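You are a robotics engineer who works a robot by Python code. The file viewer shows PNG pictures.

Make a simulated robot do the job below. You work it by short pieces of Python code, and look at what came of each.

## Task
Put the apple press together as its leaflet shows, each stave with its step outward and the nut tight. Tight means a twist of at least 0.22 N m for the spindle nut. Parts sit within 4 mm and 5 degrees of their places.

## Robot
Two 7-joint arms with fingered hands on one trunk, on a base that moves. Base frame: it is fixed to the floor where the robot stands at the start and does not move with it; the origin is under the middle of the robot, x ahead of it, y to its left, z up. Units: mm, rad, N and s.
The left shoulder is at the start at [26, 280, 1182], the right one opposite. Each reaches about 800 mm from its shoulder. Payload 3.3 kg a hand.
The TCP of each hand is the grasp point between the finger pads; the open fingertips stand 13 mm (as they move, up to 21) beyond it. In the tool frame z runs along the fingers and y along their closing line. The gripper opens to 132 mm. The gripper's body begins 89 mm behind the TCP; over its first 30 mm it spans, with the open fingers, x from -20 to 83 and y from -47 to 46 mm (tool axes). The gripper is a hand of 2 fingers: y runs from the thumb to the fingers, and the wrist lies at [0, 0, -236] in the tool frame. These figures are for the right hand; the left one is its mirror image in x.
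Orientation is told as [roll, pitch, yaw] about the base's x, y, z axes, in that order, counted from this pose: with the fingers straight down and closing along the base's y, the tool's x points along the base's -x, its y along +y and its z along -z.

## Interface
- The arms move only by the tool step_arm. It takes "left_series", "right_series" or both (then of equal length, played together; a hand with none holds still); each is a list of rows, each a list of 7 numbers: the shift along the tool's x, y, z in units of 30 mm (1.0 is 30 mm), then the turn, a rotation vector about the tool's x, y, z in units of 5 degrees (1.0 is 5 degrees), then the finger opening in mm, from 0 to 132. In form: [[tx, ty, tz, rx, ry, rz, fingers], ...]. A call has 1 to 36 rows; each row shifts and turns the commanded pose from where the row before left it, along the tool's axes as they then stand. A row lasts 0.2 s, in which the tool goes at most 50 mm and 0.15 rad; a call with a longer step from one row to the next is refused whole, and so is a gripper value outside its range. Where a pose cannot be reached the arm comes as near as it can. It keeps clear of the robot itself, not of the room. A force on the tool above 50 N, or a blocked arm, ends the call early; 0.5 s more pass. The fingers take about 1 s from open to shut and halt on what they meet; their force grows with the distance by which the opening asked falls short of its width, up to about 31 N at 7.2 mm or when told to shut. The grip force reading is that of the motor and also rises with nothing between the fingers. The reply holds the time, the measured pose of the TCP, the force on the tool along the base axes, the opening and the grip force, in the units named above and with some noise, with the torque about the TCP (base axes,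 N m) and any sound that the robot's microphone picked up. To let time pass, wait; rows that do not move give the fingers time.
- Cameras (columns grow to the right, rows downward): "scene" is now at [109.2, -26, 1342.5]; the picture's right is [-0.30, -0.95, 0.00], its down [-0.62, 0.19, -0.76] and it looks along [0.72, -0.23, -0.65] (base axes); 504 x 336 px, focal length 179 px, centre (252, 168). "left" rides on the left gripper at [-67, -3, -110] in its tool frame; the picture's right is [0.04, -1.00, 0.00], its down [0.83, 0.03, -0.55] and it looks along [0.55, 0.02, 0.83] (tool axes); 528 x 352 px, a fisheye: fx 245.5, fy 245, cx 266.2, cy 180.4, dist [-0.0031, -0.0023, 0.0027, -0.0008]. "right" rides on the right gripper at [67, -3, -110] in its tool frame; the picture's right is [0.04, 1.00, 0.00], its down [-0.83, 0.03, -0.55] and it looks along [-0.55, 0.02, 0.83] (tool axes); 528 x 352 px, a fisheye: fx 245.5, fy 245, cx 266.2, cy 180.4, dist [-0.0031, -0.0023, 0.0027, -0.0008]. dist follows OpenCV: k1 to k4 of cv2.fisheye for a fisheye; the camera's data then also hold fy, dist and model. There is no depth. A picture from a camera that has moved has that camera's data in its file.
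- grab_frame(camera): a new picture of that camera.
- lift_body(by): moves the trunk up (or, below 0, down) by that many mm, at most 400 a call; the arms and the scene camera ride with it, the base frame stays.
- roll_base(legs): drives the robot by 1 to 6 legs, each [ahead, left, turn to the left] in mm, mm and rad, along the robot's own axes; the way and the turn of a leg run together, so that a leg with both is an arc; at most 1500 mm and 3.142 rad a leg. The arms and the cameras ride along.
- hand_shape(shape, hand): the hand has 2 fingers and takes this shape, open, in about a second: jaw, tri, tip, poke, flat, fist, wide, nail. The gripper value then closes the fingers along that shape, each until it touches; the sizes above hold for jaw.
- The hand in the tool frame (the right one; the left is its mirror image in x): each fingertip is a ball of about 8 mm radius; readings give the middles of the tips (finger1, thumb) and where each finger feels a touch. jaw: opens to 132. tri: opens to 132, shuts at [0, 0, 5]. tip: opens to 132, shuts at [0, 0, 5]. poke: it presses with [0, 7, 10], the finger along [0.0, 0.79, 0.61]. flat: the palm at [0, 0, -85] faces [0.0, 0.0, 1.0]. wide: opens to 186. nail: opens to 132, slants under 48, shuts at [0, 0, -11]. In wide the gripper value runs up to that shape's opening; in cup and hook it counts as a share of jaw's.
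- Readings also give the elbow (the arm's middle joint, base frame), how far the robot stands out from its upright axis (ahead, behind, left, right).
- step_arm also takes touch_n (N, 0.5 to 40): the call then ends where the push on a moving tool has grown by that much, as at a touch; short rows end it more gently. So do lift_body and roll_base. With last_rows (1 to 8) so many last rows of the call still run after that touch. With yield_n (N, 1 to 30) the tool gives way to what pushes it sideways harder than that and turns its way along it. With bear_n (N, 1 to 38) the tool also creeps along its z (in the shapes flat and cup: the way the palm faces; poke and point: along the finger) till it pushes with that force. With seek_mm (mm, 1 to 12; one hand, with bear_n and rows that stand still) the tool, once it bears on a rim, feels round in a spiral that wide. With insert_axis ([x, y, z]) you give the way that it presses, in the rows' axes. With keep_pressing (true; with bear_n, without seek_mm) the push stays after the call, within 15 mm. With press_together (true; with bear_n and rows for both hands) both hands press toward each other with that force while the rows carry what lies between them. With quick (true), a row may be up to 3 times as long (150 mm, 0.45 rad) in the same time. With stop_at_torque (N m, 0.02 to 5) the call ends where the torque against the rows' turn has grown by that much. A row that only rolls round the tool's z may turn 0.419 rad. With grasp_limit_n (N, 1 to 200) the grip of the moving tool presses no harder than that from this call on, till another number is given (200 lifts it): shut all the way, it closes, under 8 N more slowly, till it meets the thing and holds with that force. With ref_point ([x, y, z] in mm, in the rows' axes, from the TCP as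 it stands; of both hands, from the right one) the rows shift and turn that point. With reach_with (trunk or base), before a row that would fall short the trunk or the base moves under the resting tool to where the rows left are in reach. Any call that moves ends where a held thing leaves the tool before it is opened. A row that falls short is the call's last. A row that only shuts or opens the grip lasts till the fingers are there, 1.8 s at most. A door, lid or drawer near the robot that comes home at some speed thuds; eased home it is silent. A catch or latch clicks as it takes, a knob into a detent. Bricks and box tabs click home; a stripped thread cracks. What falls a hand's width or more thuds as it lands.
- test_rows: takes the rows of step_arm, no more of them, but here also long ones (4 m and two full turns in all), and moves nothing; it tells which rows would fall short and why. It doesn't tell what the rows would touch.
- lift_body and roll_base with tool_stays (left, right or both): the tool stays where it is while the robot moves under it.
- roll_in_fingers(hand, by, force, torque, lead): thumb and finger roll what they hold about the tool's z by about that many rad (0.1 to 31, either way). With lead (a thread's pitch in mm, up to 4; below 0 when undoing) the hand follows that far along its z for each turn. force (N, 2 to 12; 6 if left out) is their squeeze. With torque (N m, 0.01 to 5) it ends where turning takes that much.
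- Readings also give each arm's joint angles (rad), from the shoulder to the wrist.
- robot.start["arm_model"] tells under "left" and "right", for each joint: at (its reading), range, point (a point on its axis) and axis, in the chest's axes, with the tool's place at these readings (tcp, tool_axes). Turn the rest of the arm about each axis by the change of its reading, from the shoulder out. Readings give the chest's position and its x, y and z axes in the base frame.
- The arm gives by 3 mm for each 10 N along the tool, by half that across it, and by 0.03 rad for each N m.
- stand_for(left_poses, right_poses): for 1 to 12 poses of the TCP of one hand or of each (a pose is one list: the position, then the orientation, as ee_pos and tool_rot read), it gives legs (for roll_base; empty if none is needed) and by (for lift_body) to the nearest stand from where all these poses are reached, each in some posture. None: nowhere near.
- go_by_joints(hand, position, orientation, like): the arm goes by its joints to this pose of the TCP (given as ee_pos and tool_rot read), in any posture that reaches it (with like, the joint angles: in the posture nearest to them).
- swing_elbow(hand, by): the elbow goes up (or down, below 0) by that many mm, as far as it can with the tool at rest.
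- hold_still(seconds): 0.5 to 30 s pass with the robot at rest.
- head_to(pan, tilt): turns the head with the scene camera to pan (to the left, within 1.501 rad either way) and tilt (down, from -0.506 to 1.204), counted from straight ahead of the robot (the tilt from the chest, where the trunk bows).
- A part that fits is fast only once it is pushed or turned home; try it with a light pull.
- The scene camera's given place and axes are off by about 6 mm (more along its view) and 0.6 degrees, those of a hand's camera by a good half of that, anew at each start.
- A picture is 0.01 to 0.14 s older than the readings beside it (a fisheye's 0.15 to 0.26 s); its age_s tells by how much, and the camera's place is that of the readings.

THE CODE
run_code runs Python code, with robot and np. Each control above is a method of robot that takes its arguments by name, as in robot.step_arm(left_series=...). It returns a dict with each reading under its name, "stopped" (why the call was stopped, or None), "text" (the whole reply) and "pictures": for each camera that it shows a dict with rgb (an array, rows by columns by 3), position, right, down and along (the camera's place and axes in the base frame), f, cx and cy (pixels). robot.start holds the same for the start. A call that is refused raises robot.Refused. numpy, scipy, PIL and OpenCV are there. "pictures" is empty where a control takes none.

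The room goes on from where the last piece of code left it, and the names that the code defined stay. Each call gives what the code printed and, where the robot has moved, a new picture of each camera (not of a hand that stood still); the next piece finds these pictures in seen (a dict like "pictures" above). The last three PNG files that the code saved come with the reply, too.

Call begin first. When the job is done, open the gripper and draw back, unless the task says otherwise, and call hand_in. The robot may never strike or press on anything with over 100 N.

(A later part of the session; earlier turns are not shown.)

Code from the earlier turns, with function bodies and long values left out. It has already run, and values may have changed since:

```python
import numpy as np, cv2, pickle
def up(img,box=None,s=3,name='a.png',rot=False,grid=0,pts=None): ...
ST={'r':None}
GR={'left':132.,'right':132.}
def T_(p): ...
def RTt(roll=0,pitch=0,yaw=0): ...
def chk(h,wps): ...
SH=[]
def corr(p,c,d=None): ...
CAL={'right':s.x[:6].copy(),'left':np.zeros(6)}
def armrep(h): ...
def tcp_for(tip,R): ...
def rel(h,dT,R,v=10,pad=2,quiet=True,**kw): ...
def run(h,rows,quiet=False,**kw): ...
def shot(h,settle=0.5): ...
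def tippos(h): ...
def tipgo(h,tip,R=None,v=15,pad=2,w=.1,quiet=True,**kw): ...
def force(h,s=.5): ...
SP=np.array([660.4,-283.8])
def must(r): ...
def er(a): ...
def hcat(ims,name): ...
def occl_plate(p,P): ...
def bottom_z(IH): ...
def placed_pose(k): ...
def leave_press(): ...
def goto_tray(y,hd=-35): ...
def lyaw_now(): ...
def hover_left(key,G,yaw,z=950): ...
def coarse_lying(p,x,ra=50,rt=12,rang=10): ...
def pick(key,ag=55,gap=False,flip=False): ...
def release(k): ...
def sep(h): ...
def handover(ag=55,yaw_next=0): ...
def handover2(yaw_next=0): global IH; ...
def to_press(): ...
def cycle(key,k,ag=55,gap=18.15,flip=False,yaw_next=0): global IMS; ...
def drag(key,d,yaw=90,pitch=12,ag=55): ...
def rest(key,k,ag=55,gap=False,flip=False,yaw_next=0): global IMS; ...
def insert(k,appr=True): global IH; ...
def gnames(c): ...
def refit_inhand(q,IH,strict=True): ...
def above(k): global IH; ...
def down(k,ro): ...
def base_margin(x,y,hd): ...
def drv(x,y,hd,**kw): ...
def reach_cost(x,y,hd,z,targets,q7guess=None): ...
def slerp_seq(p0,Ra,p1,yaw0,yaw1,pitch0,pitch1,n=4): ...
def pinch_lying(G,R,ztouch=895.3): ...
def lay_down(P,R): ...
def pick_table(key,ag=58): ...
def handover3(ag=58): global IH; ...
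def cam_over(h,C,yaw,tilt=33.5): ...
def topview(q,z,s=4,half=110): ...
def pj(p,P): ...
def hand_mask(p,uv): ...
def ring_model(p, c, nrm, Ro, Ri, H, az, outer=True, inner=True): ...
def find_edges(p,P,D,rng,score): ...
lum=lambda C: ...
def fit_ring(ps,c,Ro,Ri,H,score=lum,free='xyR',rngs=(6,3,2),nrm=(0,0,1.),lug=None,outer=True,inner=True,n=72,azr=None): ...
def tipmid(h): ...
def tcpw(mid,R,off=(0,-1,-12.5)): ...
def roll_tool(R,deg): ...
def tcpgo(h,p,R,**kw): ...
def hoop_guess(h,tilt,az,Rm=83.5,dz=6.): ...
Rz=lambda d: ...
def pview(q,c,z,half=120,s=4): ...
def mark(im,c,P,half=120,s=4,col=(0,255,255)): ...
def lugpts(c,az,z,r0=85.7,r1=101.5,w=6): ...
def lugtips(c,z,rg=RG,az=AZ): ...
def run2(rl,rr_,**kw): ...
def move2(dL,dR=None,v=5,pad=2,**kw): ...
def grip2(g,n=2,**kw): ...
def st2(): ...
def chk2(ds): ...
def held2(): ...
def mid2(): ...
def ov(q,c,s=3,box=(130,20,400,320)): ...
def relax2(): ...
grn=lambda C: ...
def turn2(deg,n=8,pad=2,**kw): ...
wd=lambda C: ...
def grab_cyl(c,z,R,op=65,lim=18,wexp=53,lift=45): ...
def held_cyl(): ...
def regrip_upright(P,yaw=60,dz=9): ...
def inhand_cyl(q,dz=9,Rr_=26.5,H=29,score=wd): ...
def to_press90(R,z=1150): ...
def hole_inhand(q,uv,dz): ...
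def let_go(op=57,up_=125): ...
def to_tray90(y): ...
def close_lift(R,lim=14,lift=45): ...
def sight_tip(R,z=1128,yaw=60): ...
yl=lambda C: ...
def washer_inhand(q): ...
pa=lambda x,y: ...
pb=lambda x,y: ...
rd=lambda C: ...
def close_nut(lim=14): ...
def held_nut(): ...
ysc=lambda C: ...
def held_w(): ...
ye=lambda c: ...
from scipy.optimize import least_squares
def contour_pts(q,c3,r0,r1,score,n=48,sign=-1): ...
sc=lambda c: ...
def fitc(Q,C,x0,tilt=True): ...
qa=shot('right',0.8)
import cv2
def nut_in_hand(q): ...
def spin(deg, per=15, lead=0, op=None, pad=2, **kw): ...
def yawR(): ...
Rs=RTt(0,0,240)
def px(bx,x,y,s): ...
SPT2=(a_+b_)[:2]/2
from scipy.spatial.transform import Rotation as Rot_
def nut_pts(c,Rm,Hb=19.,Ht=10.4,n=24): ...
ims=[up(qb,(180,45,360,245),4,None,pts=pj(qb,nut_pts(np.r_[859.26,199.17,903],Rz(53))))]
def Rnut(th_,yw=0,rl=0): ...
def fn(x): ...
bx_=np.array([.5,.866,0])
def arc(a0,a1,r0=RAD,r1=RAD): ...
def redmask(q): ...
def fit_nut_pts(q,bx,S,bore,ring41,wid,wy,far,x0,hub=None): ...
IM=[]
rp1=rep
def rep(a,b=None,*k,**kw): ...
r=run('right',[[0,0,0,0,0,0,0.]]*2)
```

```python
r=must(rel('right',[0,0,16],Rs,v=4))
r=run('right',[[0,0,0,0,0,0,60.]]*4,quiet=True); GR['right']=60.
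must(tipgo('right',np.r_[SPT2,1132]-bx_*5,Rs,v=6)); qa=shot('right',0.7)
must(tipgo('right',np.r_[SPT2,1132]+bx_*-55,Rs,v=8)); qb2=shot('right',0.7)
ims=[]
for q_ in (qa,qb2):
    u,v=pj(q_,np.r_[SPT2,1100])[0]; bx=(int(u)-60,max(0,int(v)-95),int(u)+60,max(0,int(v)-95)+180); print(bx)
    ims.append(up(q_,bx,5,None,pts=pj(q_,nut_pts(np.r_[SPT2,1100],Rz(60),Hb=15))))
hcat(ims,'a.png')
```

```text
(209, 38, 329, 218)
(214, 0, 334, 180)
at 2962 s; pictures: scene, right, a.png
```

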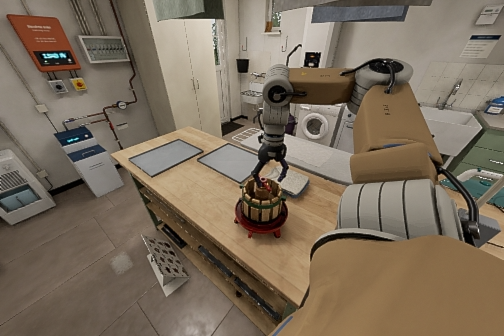

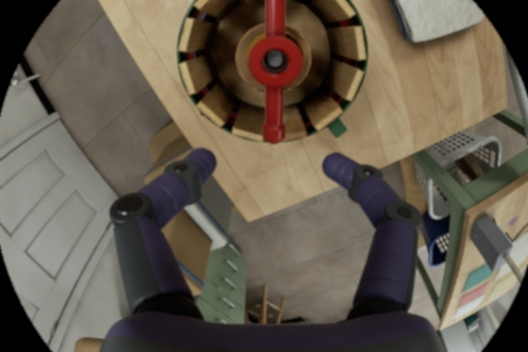

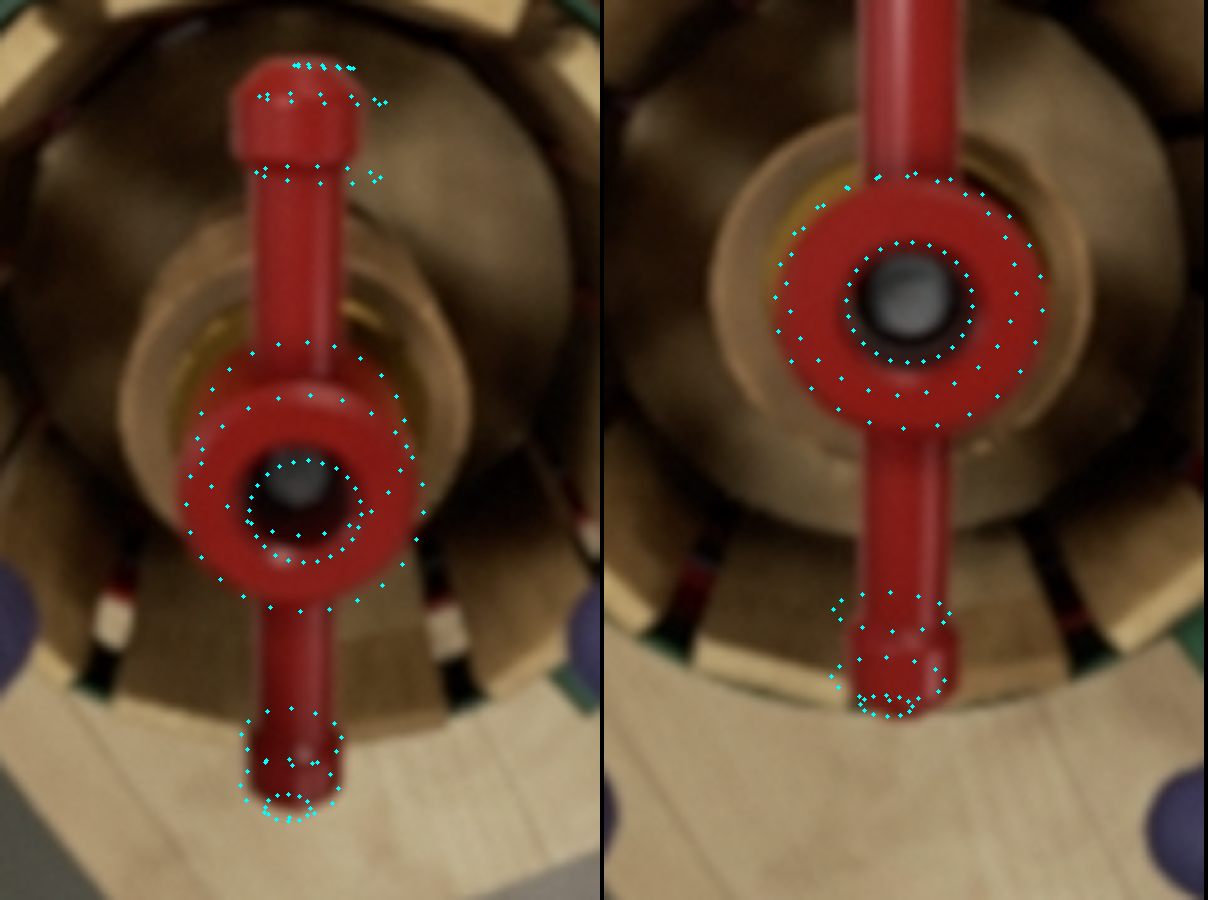

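```python
def fit_nut2(qs,x0):
    # model fit to the red outline in several views
    from scipy.ndimage import map_coordinates
    Ms=[redmask(q_) for q_ in qs]
    def sil(x):
        Rm=Rz(x[3])@Rot_.from_rotvec([x[4],x[5],0]).as_matrix(); out=[]
        for q_ in qs:
            cam=Rm.T@(q_['position']-x[:3]); P=[];N=[]
            # bar and knob flanks
            for s in (1,-1):
                for xx,r_ in [(v_,5.5) for v_ in (22,26,30,34,37)]+[(v_,7.3) for v_ in (43.5,46,48.5)]:
                    w=np.array([0,cam[2],-cam[1]]); w/=np.linalg.norm(w)
                    for t in (1,-1): P.append(np.array([s*xx,0,0])+t*r_*w); N.append(t*w)
                e=np.array([s,0,0.]); zz=3.5 if (cam[0]-s*54.5)*s<0 else -3.5
                P.append(np.array([s*54.5,0,zz])); N.append(e)
            for a in np.radians(np.r_[40:141:12.5,220:321:12.5]):
                n_=np.array([np.cos(a),np.sin(a),0]); vis=n_@(cam-15*n_)
                if vis<2: P.append(15*n_+[0,0,8.9]); N.append(n_)
            P=np.array(P)@Rm.T+x[:3]; N=np.array(N)@Rm.T; out.append((P,N))
        return out
    x=np.array(x0,float)
    for rng in (5,3,2):
        E=[]
        for q_,M,(P,N) in zip(qs,Ms,sil(x)):
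            uv=pj(q_,P); d=pj(q_,P+N*.5)-uv; d/=np.linalg.norm(d,axis=1)[:,None]; t=np.linspace(-rng,rng,41)
            S_=uv[:,None]+d[:,None]*t[None,:,None]; v=map_coordinates(M,[S_[...,1],S_[...,0]],order=1,cval=np.nan); g=-np.gradient(v,axis=1); ok=np.isfinite(g).all(1); g=np.nan_to_num(g)
            k=g.argmax(1); ok&=(g.max(1)*20/rng>.06)&(k>0)&(k<40); E.append((uv+d*t[k][:,None],d,ok))
        n0=[len(e[2]) for e in E]
        def fn(y):
            res=[]
            for q_,(P,N),(Q_,d,ok) in zip(qs,sil(y),E):
                uv=pj(q_,P); m=min(len(uv),len(Q_)); rr_=np.zeros(len(Q_))
                if len(uv)==len(Q_): rr_=((uv-Q_)*d).sum(1)
                else: rr_[:34]=((uv[:34]-Q_[:34])*d[:34]).sum(1)
                res+=list(rr_[ok])
            return np.r_[res,y[4:6]*3]
        s=least_squares(fn,x,loss='soft_l1',f_scale=.4,x_scale=[1,1,1,1,.02,.02],diff_step=None); x=s.x
    return x,[int(e[2].sum()) for e in E],np.median(np.abs(s.fun))
xx_,n_,res=fit_nut2([qa,qb2],np.r_[SPT2,1099,62.5,0,0]); print(np.round(xx_,2),n_,res)
NUTLOG=[(0,xx_.copy())]
```

```text
[ 660.63 -283.63 1100.63   62.51   -0.01   -0.01] [40, 24] 0.5757314692653499
at 2962 s; pictures: none, as the robot has not moved
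```

```python
AX=np.array([660.4,-284.3])
r=run('right',[[0,0,0,0,0,0,46.]]*3,quiet=True); GR['right']=46.
must(tipgo('right',np.r_[AX,1130],Rs,v=8))
must(tipgo('right',np.r_[AX,1101],Rs,v=5,touch_n=2.5)); print(tippos('right')[0])
qs0=shot('right',0.6)
must(spin(45,per=8,pad=1))
def tq(r): return round(r['right_moment'][2],3)
for i in range(4):
    r=spin(55,per=7,pad=1,stop_at_torque=0.12); print(round(yawR(),1),'Mz',tq(r),np.round(T_(r['right_contact_force']),1),r.get('right_touch'),r['stopped'],r['right_joint angles'][6],[l for l in r['text'].split('\n') if 'sound' in l or 'hear' in l])
    if r['stopped']: break
qs1=shot('right',0.6)
hcat([up(q_,(190,50,350,260),4,None) for q_ in (qs0,qs1)],'a.png')
```

```text
[ 660.08 -284.52 1101.12]
140.0 Mz -0.01 [-0.4  0.5 -0.1] None None -0.581 []
85.0 Mz 0.01 [-0.4  0.3  0.8] [[-5.4, 28.2, 8.8], None] None 0.379 []
29.9 Mz 0.03 [ 0.5  0.8 -0.3] None None 1.335 []
-25.1 Mz 0.0 [ 0.1 -1.4 -0.4] [None, [6.5, -28.6, 8.8]] None 2.3 []
at 2979 s; pictures: scene, right, a.png
```

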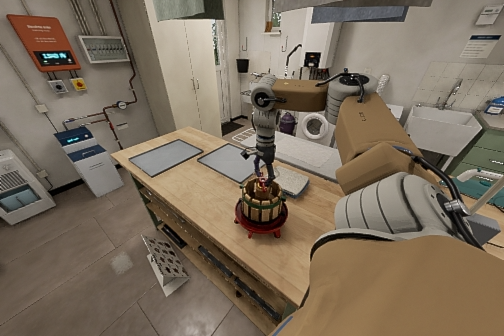

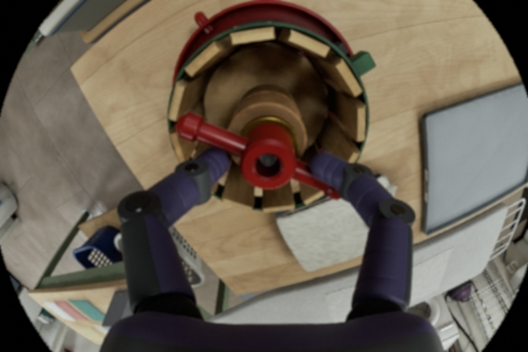

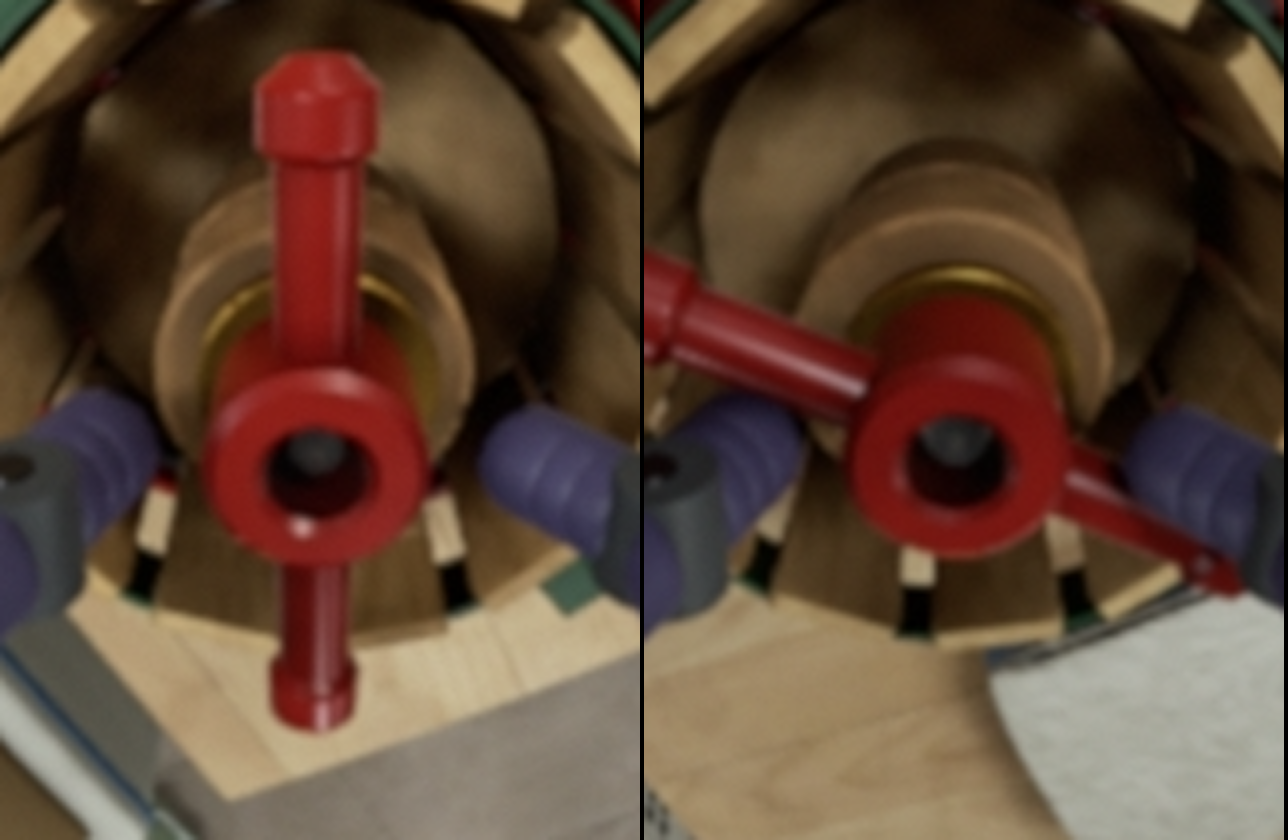

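```python
def RY(): return RTt(0,0,yawR())
def rewind(zn,deg=180):
    must(spin(-18,per=9,pad=1))
    y=yawR(); must(tipgo('right',np.r_[AX,1128],RTt(0,0,y),v=8))
    must(spin(-deg,per=20,pad=2)); y=yawR()
    must(tipgo('right',np.r_[AX,1128],RTt(0,0,y),v=8)); q=shot('right',0.6)
    must(tipgo('right',np.r_[AX,zn],RTt(0,0,y),v=5,touch_n=2.5)); print('start yaw',round(y,1),np.round(tippos('right')[0],1))
    return q
def stroke(n,deg=45,lim=0.12,lead=4,per=6):
    for i in range(n):
        if ST['r']['right_joint angles'][6]+np.radians(deg)>2.9: print('wrist at end'); return None
        r=spin(deg,per=per,pad=1,lead=lead,stop_at_torque=lim); print(round(yawR(),1),'Mz',tq(r),np.round(T_(r['right_contact_force']),1),r.get('right_touch'),r['stopped'],r['right_joint angles'][6],{k:r[k] for k in r if 'sound' in k or 'hear' in k})
        if r['stopped']: return r
q=rewind(1096)
xx_,n_,res=fit_nut2([q],np.r_[AX,1096,43,0,0]); print(np.round(xx_,2),n_,res)
r=stroke(5,45)
qs1=shot('right',0.6)
hcat([up(q_,(170,50,370,260),4,None) for q_ in (q,qs1)],'a.png')
```

```text
start yaw 172.9 [ 660.1 -284.2 1096.3]
[ 664.4  -287.93 1110.31   38.82    0.     -0.21] [26] 0.1217438848996318
127.9 Mz 0.02 [-1.2 -0.3 -0.3] [[-6.9, 26.5, 5.0], None] None -0.335 {}
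82.9 Mz 0.0 [-0.1  0.1 -0.1] None None 0.428 {}
38.0 Mz -0.01 [-0.   0.2  0. ] None None 1.196 {}
-7.0 Mz 0.0 [ 0.4 -0.  -0.4] [None, [6.6, -28.2, 3.6]] None 1.976 {}
-52.0 Mz 0.03 [0.5 0.2 0.7] None None 2.766 {}
at 2998 s; pictures: scene, right, a.png
```

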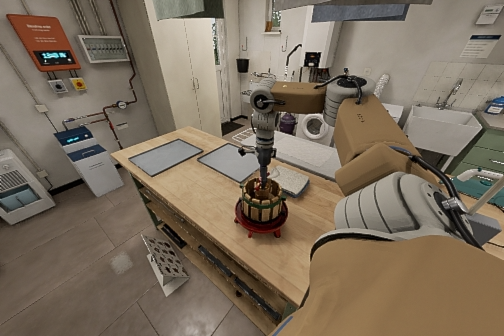

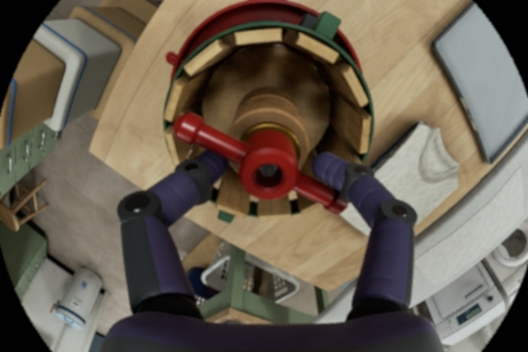

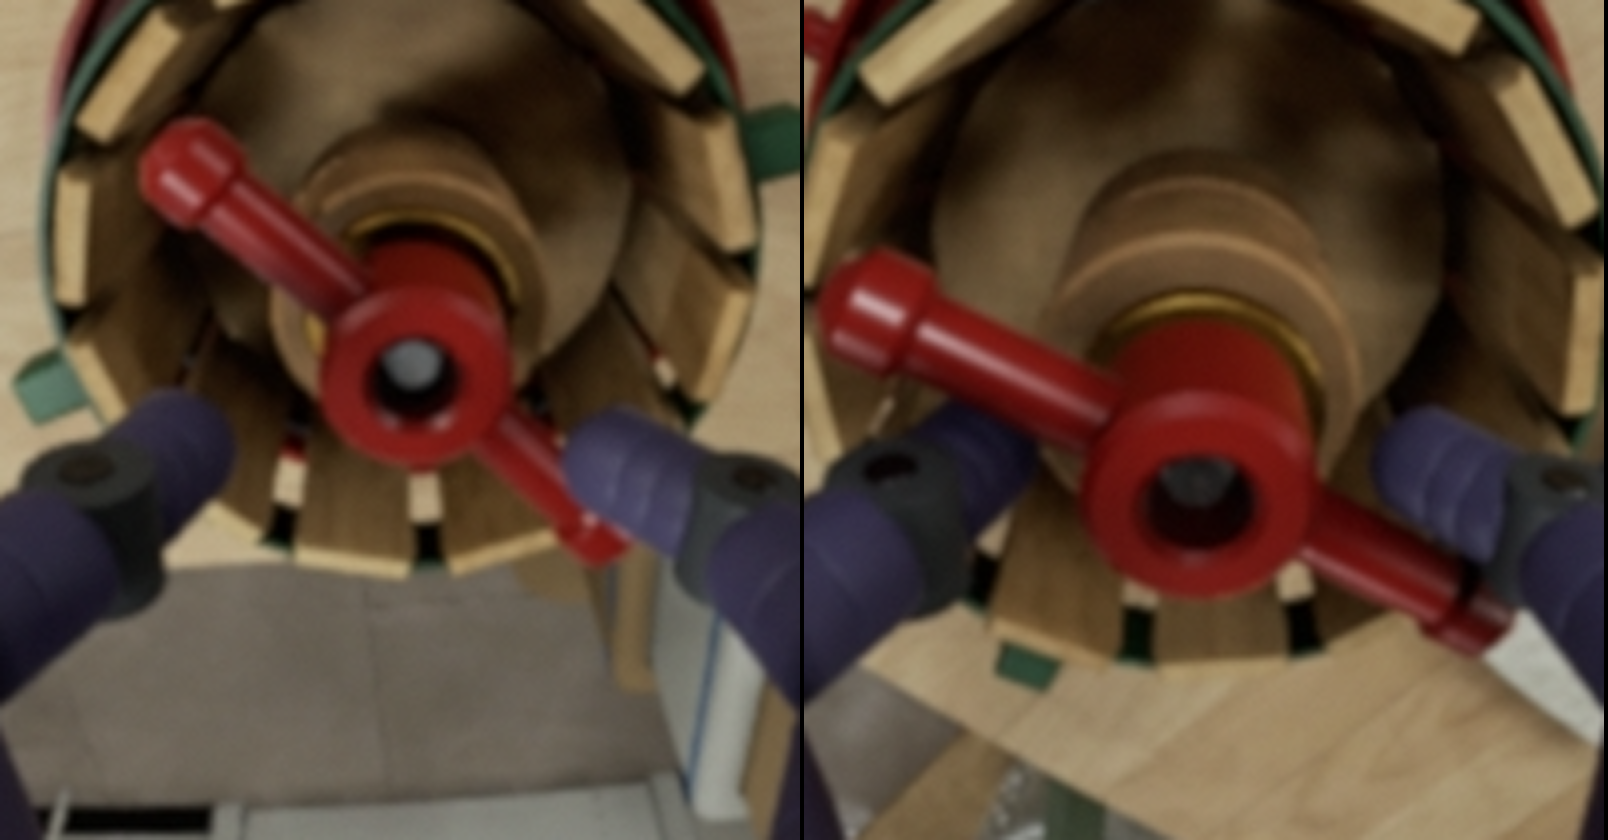

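```python
must(spin(-18,per=9,pad=1)); y=yawR(); must(tipgo('right',np.r_[AX,1130],RTt(0,0,y),v=8))
must(spin(-(240-(y%360 if y%360<240 else y%360-360)),per=20,pad=2)); print(yawR()); armrep('right')
def look3(show=True):
    must(tipgo('right',np.r_[AX,1132]-bx_*5,Rs,v=8)); A=shot('right',0.7)
    must(tipgo('right',np.r_[AX,1132]-bx_*50,Rs,v=10)); B=shot('right',0.7)
    must(tipgo('right',np.r_[AX,1132]+bx_*115,Rs,v=15)); must(tipgo('right',np.r_[AX,1085]+bx_*115,Rs,v=10,touch_n=3)); C_=shot('right',0.7)
    must(tipgo('right',np.r_[AX,1132]+bx_*115,Rs,v=15)); must(tipgo('right',np.r_[AX,1132],Rs,v=15))
    return A,B,C_
print(chk('right',[(tcp_for(np.r_[AX,1085]+bx_*115,Rs),Rs)]))
V1=look3()
xx_,n_,res=fit_nut2(V1[:2],np.r_[AX,1098,12,0,0]); print(np.round(xx_,2),n_,res)
u,v=pj(V1[2],np.r_[AX,1088])[0]; bx=(int(u)-70,int(v)-45,int(u)+70,int(v)+45); print(bx)
up(V1[2],bx,10,'a.png',pts=pj(V1[2],np.array([np.r_[AX,z_]+s_*er(150) for z_ in range(1070,1116,5) for s_ in (15,-15)])))
```

```text
-119.9638674367836
   q [ 2.43  1.03 -2.58  1.54 -1.34  0.4  -2.28] elbow [ 657. -495. 1468.] chest z 1358.9
right hand would fall short: row 1 (row 1: joint 3 at its end (1 is at the shoulder); short by 18.0 mm and 0.0 rad; another posture of the arm reaches the last pose; with reach_with the robot looks for a place from which the rows are in reach)
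[ 661.07 -285.42 1096.77   10.08   -0.04    0.03] [34, 45] 0.1636607959213069
(196, 191, 336, 281)
at 3015 s; pictures: scene, right, a.png
```

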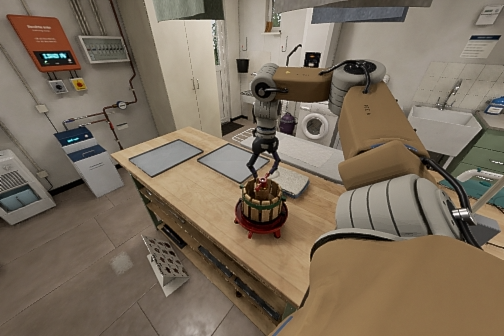

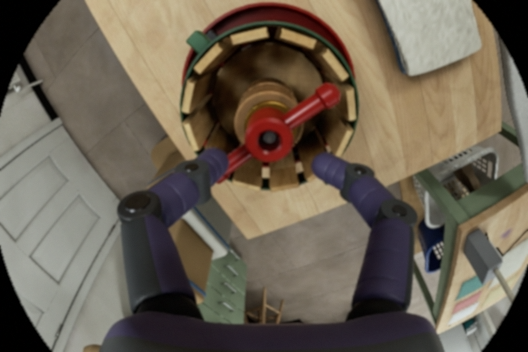

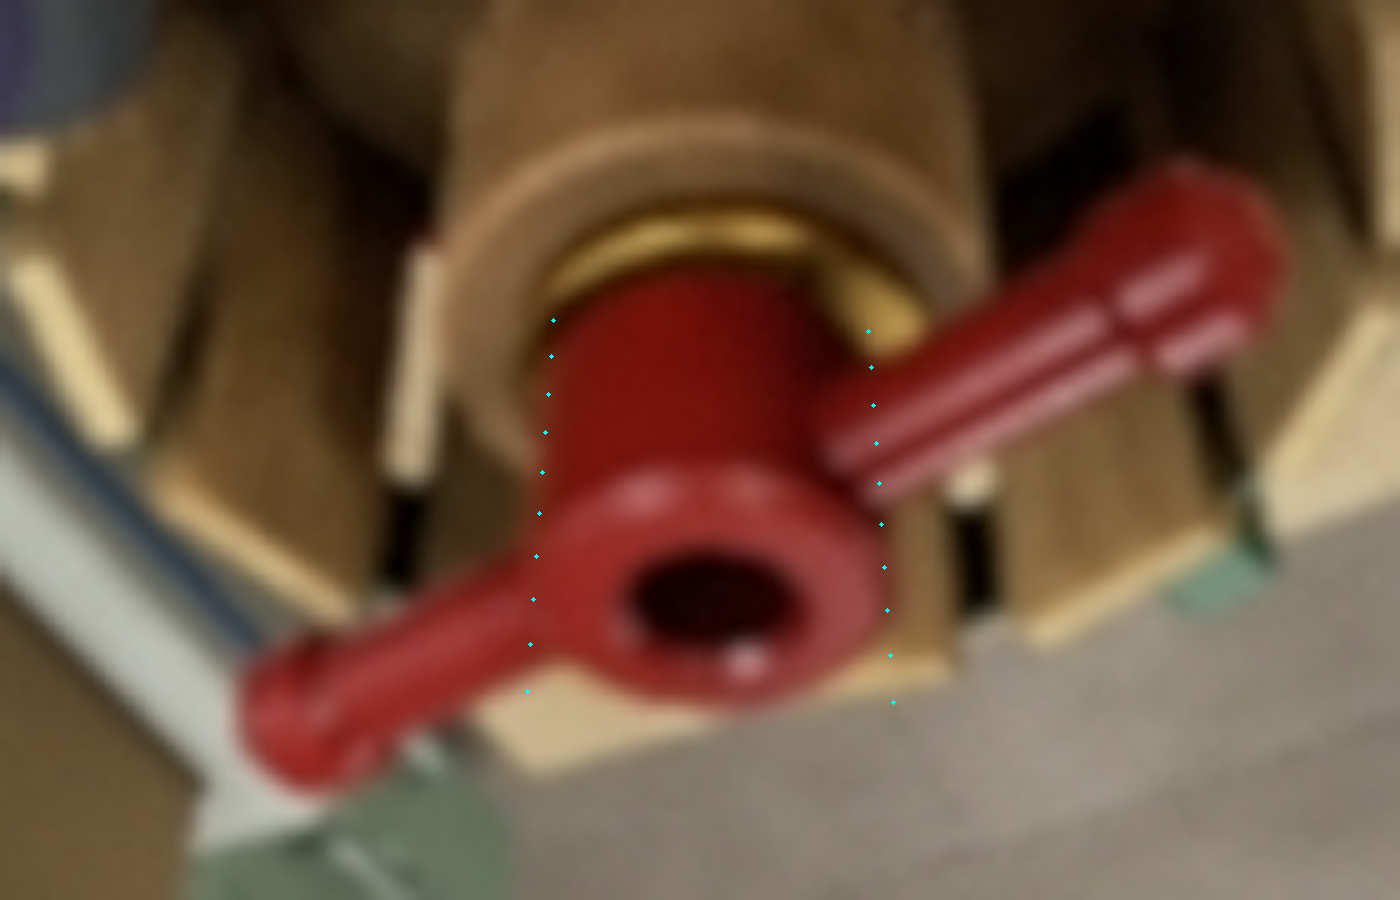

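```python
NUTLOG.append((412,xx_.copy())); AX=np.array([660.7,-284.9])
# bar at 10 deg: tips at 150/330 now, contact at tool yaw ~125
must(spin(95,per=15,pad=2)); y=yawR()
must(tipgo('right',np.r_[AX,1128],RTt(0,0,y),v=8))
must(tipgo('right',np.r_[AX,1096],RTt(0,0,y),v=5,touch_n=2.5)); print(y,tippos('right')[0])
r=stroke(6,32,lim=0.12,lead=2,per=4)
qs1=shot('right',0.6); up(qs1,(170,50,370,260),4,'a.png')
```

```text
145.0146089947436 [ 660.73 -284.64 1096.2 ]
113.1 Mz 0.0 [-0.3 -0.1 -0.2] None None -0.096 {}
81.1 Mz 0.0 [-0.2 -0.6  0.8] [[-7.4, 27.7, 6.6], None] None 0.452 {}
49.1 Mz 0.01 [-0.7  0.2 -0.7] [[-7.0, 26.8, 5.6], None] None 0.993 {}
17.1 Mz 0.01 [-0.6  0.   1. ] None None 1.55 {}
-14.9 Mz 0.01 [0.5 0.4 0.7] None None 2.112 {}
-46.9 Mz 0.02 [-0.  -0.8  0.6] [None, [6.5, -27.8, 6.9]] None 2.676 {}
at 3033 s; pictures: scene, right, a.png
```

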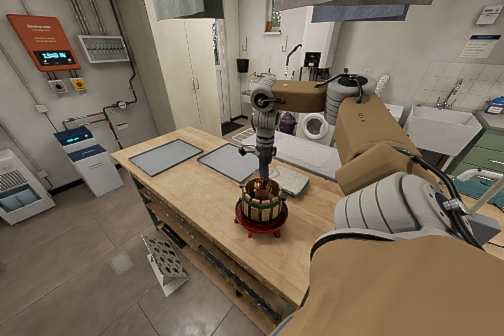

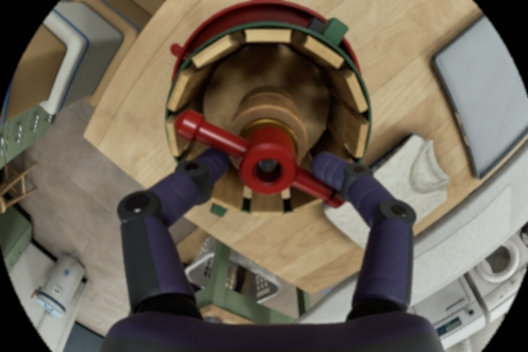

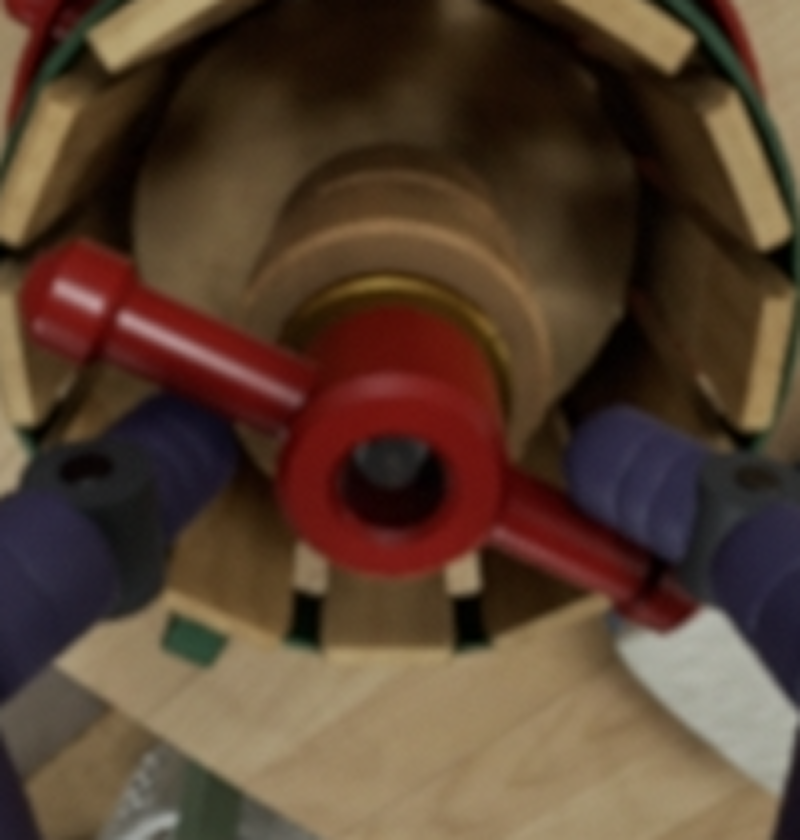

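```python
from scipy.ndimage import map_coordinates
def gapm(q_):
    p,R=q_['tcp'],q_['Rt']; e=R[:,0].copy(); e[2]=0; e/=np.linalg.norm(e)   # toward the camera
    M=redmask(q_); c=cv2.GaussianBlur(q_['rgb'].astype(np.float32),(0,0),.5); Y=sc(c); L=c.sum(-1)
    ey=np.array([-e[1],e[0],0])
    # block top edge on the camera side (bright chamfer), hub top edge on the far side
    rs=np.linspace(23,33,101); acc=0
    for a in np.radians(np.linspace(-20,20,9)):
        uv=pj(q_,np.r_[AX,1073]+np.outer(rs,e*np.cos(a)+ey*np.sin(a))); acc=acc+map_coordinates(L,[uv[:,1],uv[:,0]],order=3)
    db=rs[acc.argmax()]-27
    rs=np.linspace(10,22,121); acc=0
    for a in np.radians(np.linspace(-20,20,9)):
        uv=pj(q_,np.r_[AX,1106]+np.outer(rs,-e*np.cos(a)+ey*np.sin(a))+e*db); acc=acc+map_coordinates(M,[uv[:,1],uv[:,0]],order=3)
    rh=rs[np.gradient(acc).argmin()]; cam=q_['position']; hd=(cam-np.r_[AX,1106])@e-db+15
    return round(p[2],1),round(db,2),round(1106+(rh-15)*(cam[2]-1106)/hd,1)
for i in range(-10,0):
    q_=SH[i]; q_=corr(q_,CAL['right']) if q_.get('raw') else q_
    print(i,np.round(q_['tcp']),round(np.degrees(np.arctan2(-q_['Rt'][1,0],-q_['Rt'][0,0]))),gapm(corr(SH[i],CAL['right'])),gapm(SH[i]))
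```

```text
-10 [ 658. -290. 1137.] -120 (np.float64(1136.7), np.float64(-2.7), np.float64(1105.4)) (np.float64(1136.7), np.float64(-2.4), np.float64(1102.8))
-9 [ 632. -333. 1136.] -120 (np.float64(1136.2), np.float64(-3.6), np.float64(1104.5)) (np.float64(1136.2), np.float64(-0.4), np.float64(1113.4))
-8 [ 660. -284. 1106.] -120 (np.float64(1105.8), np.float64(-2.0), np.float64(1105.5)) (np.float64(1105.8), np.float64(-1.4), np.float64(1102.6))
-7 [ 661. -285. 1106.] -25 (np.float64(1106.1), np.float64(-0.9), np.float64(1102.8)) (np.float64(1106.1), np.float64(-0.2), np.float64(1100.4))
-6 [ 660. -283. 1132.] 173 (np.float64(1132.3), np.float64(-1.1), np.float64(1106.2)) (np.float64(1132.3), np.float64(-0.8), np.float64(1100.5))
-5 [ 660. -285. 1097.] -52 (np.float64(1096.8), np.float64(-1.3), np.float64(1103.2)) (np.float64(1096.8), np.float64(-0.5), np.float64(1101.0))
-4 [ 659. -288. 1138.] -120 (np.float64(1137.8), np.float64(-2.6), np.float64(1104.4)) (np.float64(1137.8), np.float64(-2.6), np.float64(1101.4))
-3 [ 635. -327. 1137.] -120 (np.float64(1136.7), np.float64(-3.1), np.float64(1099.0)) (np.float64(1136.7), np.float64(-4.0), np.float64(1093.5))
-2 [ 705. -202. 1126.] -120 (np.float64(1126.1), np.float64(-0.3), np.float64(1103.7)) (np.float64(1126.1), np.float64(2.0), np.float64(1102.3))
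-1 [ 661. -284. 1101.] -47 (np.float64(1101.5), np.float64(-0.7), np.float64(1103.5)) (np.float64(1101.5), np.float64(0.0), np.float64(1101.1))
at 3033 s; pictures: none, as the robot has not moved
```

```python
# bar is ~26 deg short of the tips' line; turn back so that the tips stand square to it
must(spin(-64,per=10,pad=2)); y=yawR(); Rc=RTt(0,0,y); print(y)
must(tipgo('right',np.r_[AX,1097],Rc,v=4,touch_n=3))
for g in (36,30,26):
    r=run('right',[[0,0,0,0,0,0,float(g)]]*3,quiet=True,grasp_limit_n=5)
r=run('right',[[0,0,0,0,0,0,20.]]*5,quiet=True,grasp_limit_n=10); rp1(r)
qp0=shot('right',0.5)
for i in range(3):
    r=rel('right',[0,0,1.5],Rc,v=.75,pad=3); rp1(r)
    if force('right')[2]<-4.5: break
qp1=shot('right',0.5)
hcat([up(q_,(190,50,350,260),4,None) for q_ in (qp0,qp1)],'a.png')
```

```text
17.10692731786596
None w 29.1 gf 4.8 tips [[-0.3, 21.2, 5.1], [0.3, -23.7, 3.1]] touch [[2.2, 14.7, 4.9], [1.3, -16.5, 5.0]] F [0.1 0.7 0.3] [ 660.8 -285.3 1101.5]
None w 29.0 gf 4.6 tips [[-0.3, 21.2, 5.1], [0.3, -23.7, 3.1]] touch [[2.3, 14.0, 5.2], [2.2, -16.9, 4.1]] F [ 0.5 -0.1 -2. ] [ 660.9 -284.9 1102.8]
None w 28.1 gf 4.1 tips [[-0.3, 21.2, 5.1], [-0.2, -23.0, 4.7]] touch [[2.0, 15.4, 5.6], [2.3, -16.7, 4.4]] F [-0.1  0.5 -1.7] [ 661.  -285.  1104.2]
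None w 28.1 gf 5.9 tips [[-0.3, 21.2, 5.1], [0.2, -22.3, 3.8]] touch [[2.3, 15.4, 4.8], [2.0, -15.7, 3.7]] F [ 0.1  0.6 -1.7] [ 661.1 -285.3 1105.8]
at 3048 s; pictures: scene, right, a.png
```

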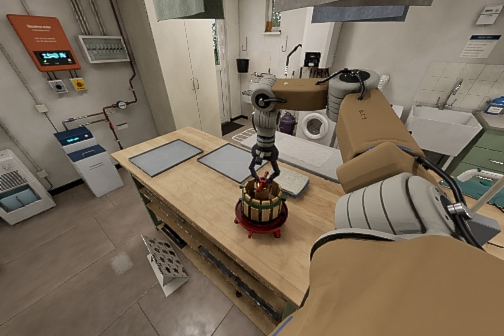

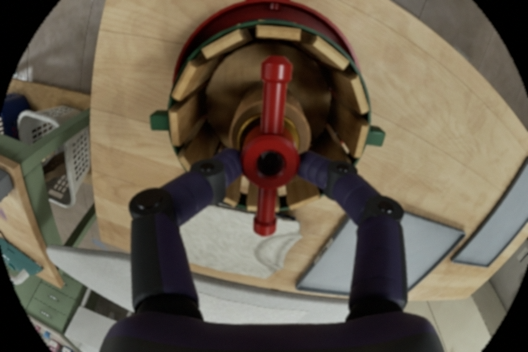

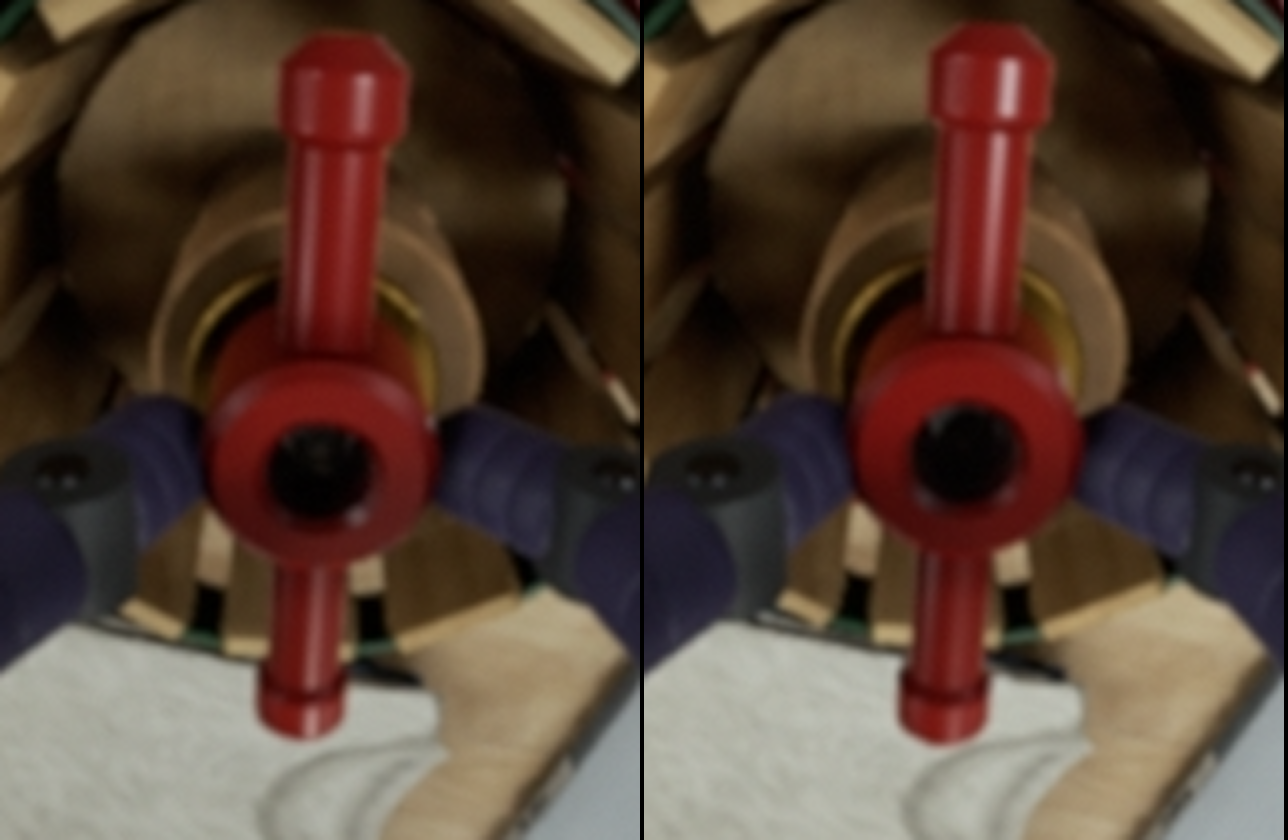

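```python
r=rel('right',[0,0,-4.5],Rc,v=1.5,pad=2); rp1(r)
r=run('right',[[0,0,0,0,0,0,46.]]*4,quiet=True); GR['right']=46.; rp1(r)
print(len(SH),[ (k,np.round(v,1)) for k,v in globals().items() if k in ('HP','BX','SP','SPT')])
# pictures of the press before the staves went in
idx=[i for i,p in enumerate(SH) if np.linalg.norm(p['position'][:2]-SP)<260 and p['position'][2]<1400]
print(idx[:120])
```

```text
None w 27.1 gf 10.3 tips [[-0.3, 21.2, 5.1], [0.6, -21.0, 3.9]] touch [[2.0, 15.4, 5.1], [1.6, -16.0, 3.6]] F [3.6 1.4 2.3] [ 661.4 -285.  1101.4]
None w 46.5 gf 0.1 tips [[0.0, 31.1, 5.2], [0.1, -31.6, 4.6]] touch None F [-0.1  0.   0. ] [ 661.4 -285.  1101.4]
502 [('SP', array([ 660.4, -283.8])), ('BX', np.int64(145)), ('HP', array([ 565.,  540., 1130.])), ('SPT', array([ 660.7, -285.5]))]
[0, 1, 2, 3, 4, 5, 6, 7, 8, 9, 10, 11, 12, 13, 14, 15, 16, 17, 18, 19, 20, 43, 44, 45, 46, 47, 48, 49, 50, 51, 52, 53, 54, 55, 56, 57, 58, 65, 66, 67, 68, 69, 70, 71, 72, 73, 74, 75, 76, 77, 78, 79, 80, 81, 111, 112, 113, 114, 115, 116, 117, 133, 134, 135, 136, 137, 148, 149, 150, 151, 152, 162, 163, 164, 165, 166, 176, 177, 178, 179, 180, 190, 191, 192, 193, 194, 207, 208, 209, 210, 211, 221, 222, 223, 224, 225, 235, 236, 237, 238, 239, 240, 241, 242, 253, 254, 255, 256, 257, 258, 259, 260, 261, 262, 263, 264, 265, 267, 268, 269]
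at 3053 s; pictures: scene, right
```

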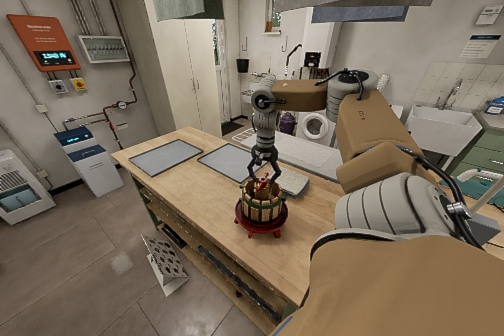

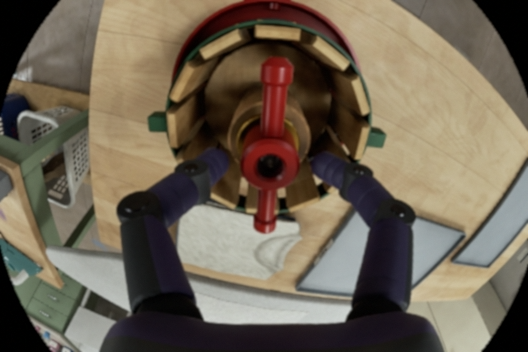

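```python
def crop_press(i,z=990,w=110,s=2.2):
    q_=corr(SH[i],CAL[SH[i]['h']]); u,v=pj(q_,np.r_[SP,z])[0]
    u=int(np.clip(u,w,528-w)); v=int(np.clip(v,w,352-w))
    im=np.array(up(q_,(u-w,v-w,u+w,v+w),s,None)); im=np.ascontiguousarray(im); cv2.putText(im,str(i),(5,25),0,.9,(255,255,0),2); return im
rows=[np.hstack([crop_press(i) for i in r_]) for r_ in ((16,19,43,46),(50,54,58,66),(70,74,78,81))]
from PIL import Image
Image.fromarray(np.vstack(rows)).save('a.png')
```

```text
at 3053 s; pictures: a.png
```

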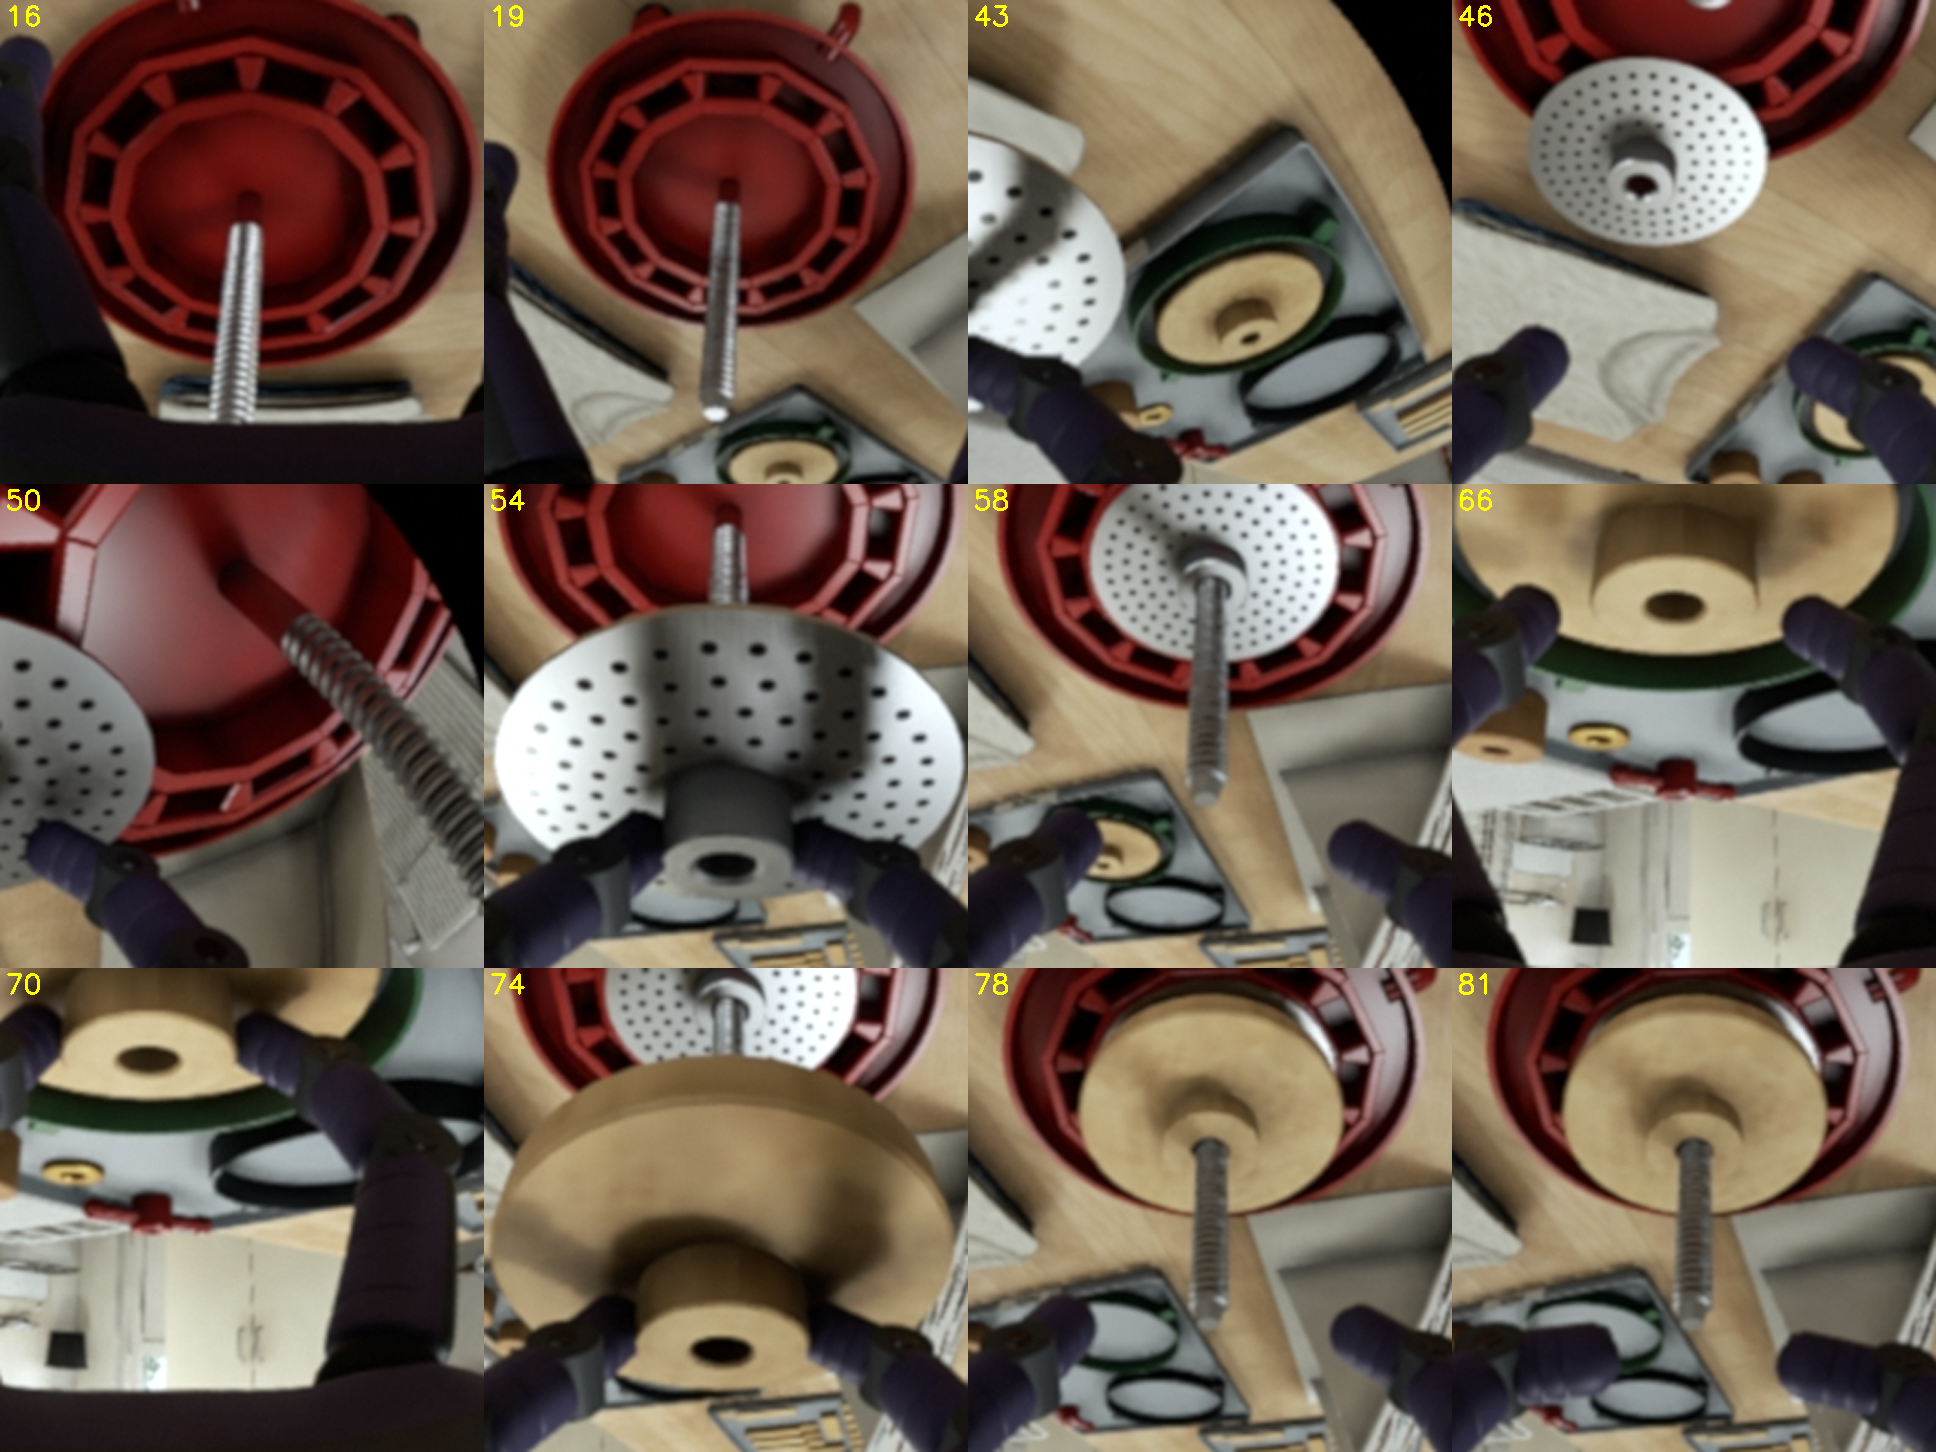

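```python
y=yawR(); must(tipgo('right',np.r_[AX,1128],RTt(0,0,y),v=8))
must(spin(-178,per=20,pad=2)); y=yawR(); Rc=RTt(0,0,y)
must(tipgo('right',np.r_[AX,1128],Rc,v=8))
must(tipgo('right',np.r_[AX,1097],Rc,v=5,touch_n=3))
for g in (36,30):
    r=run('right',[[0,0,0,0,0,0,float(g)]]*3,quiet=True,grasp_limit_n=12)
r=run('right',[[0,0,0,0,0,0,22.]]*6,quiet=True,grasp_limit_n=12); GR['right']=22.; rp1(r)
qp0=shot('right',0.5)
r=run('right',[[0,0,0,0,0,0,22.]]*5,quiet=True,bear_n=6,keep_pressing=True); rp1(r)
for i in range(4):
    r=spin(60,per=6,pad=1,bear_n=6,keep_pressing=True,stop_at_torque=0.2); print(round(yawR(),1),tq(r),end=' '); rp1(r)
    if r['stopped']: break
qp1=shot('right',0.5)
hcat([up(q_,(190,50,350,260),4,None) for q_ in (qp0,qp1)],'a.png')
```

```text
None w 30.3 gf 6.3 tips [[0.1, 22.3, 4.6], [0.4, -22.1, 4.3]] touch [[-0.9, 15.9, 4.4], [-1.8, -16.1, 3.6]] F [ 1.5 -0.1  0.5] [ 660.9 -285.  1100.8]
None w 29.8 gf 12.3 tips [[0.2, 21.8, 4.6], [-0.5, -21.2, 3.3]] touch [[-1.6, 17.1, 4.1], [-2.6, -14.0, 4.6]] F [2.  0.2 6.5] [ 660.8 -284.2 1098.9]
135.2 0.05 None w 29.0 gf 12.0 tips [[0.4, 20.8, 4.1], [-0.2, -20.2, 2.3]] touch [[1.1, 15.8, 4.5], [-1.2, -14.1, 3.2]] F [ 0.4 -0.4  5.4] [ 660.  -284.4 1096.5]
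75.5 0.08 None w 29.0 gf 11.9 tips [[-0.6, 19.8, 4.4], [0.0, -20.8, 3.9]] touch [[-0.1, 14.8, 4.4], [-1.1, -14.9, 3.9]] F [-0.6 -1.9  6.5] [ 659.6 -285.5 1096.6]
15.3 0.04 None w 28.6 gf 11.8 tips [[-0.6, 19.8, 4.4], [0.0, -20.8, 3.9]] touch [[0.6, 14.0, 4.2], [-0.9, -14.7, 3.4]] F [ 0.9 -0.9  6.3] [ 660.8 -283.8 1095.4]
-44.5 0.03 None w 28.5 gf 12.3 tips [[-0.6, 19.8, 4.4], [0.0, -20.8, 3.9]] touch [[-0.6, 14.4, 4.2], [0.7, -15.0, 4.7]] F [ 0.5 -0.5  6.3] [ 659.1 -284.7 1095.5]
at 3078 s; pictures: scene, right, a.png
```

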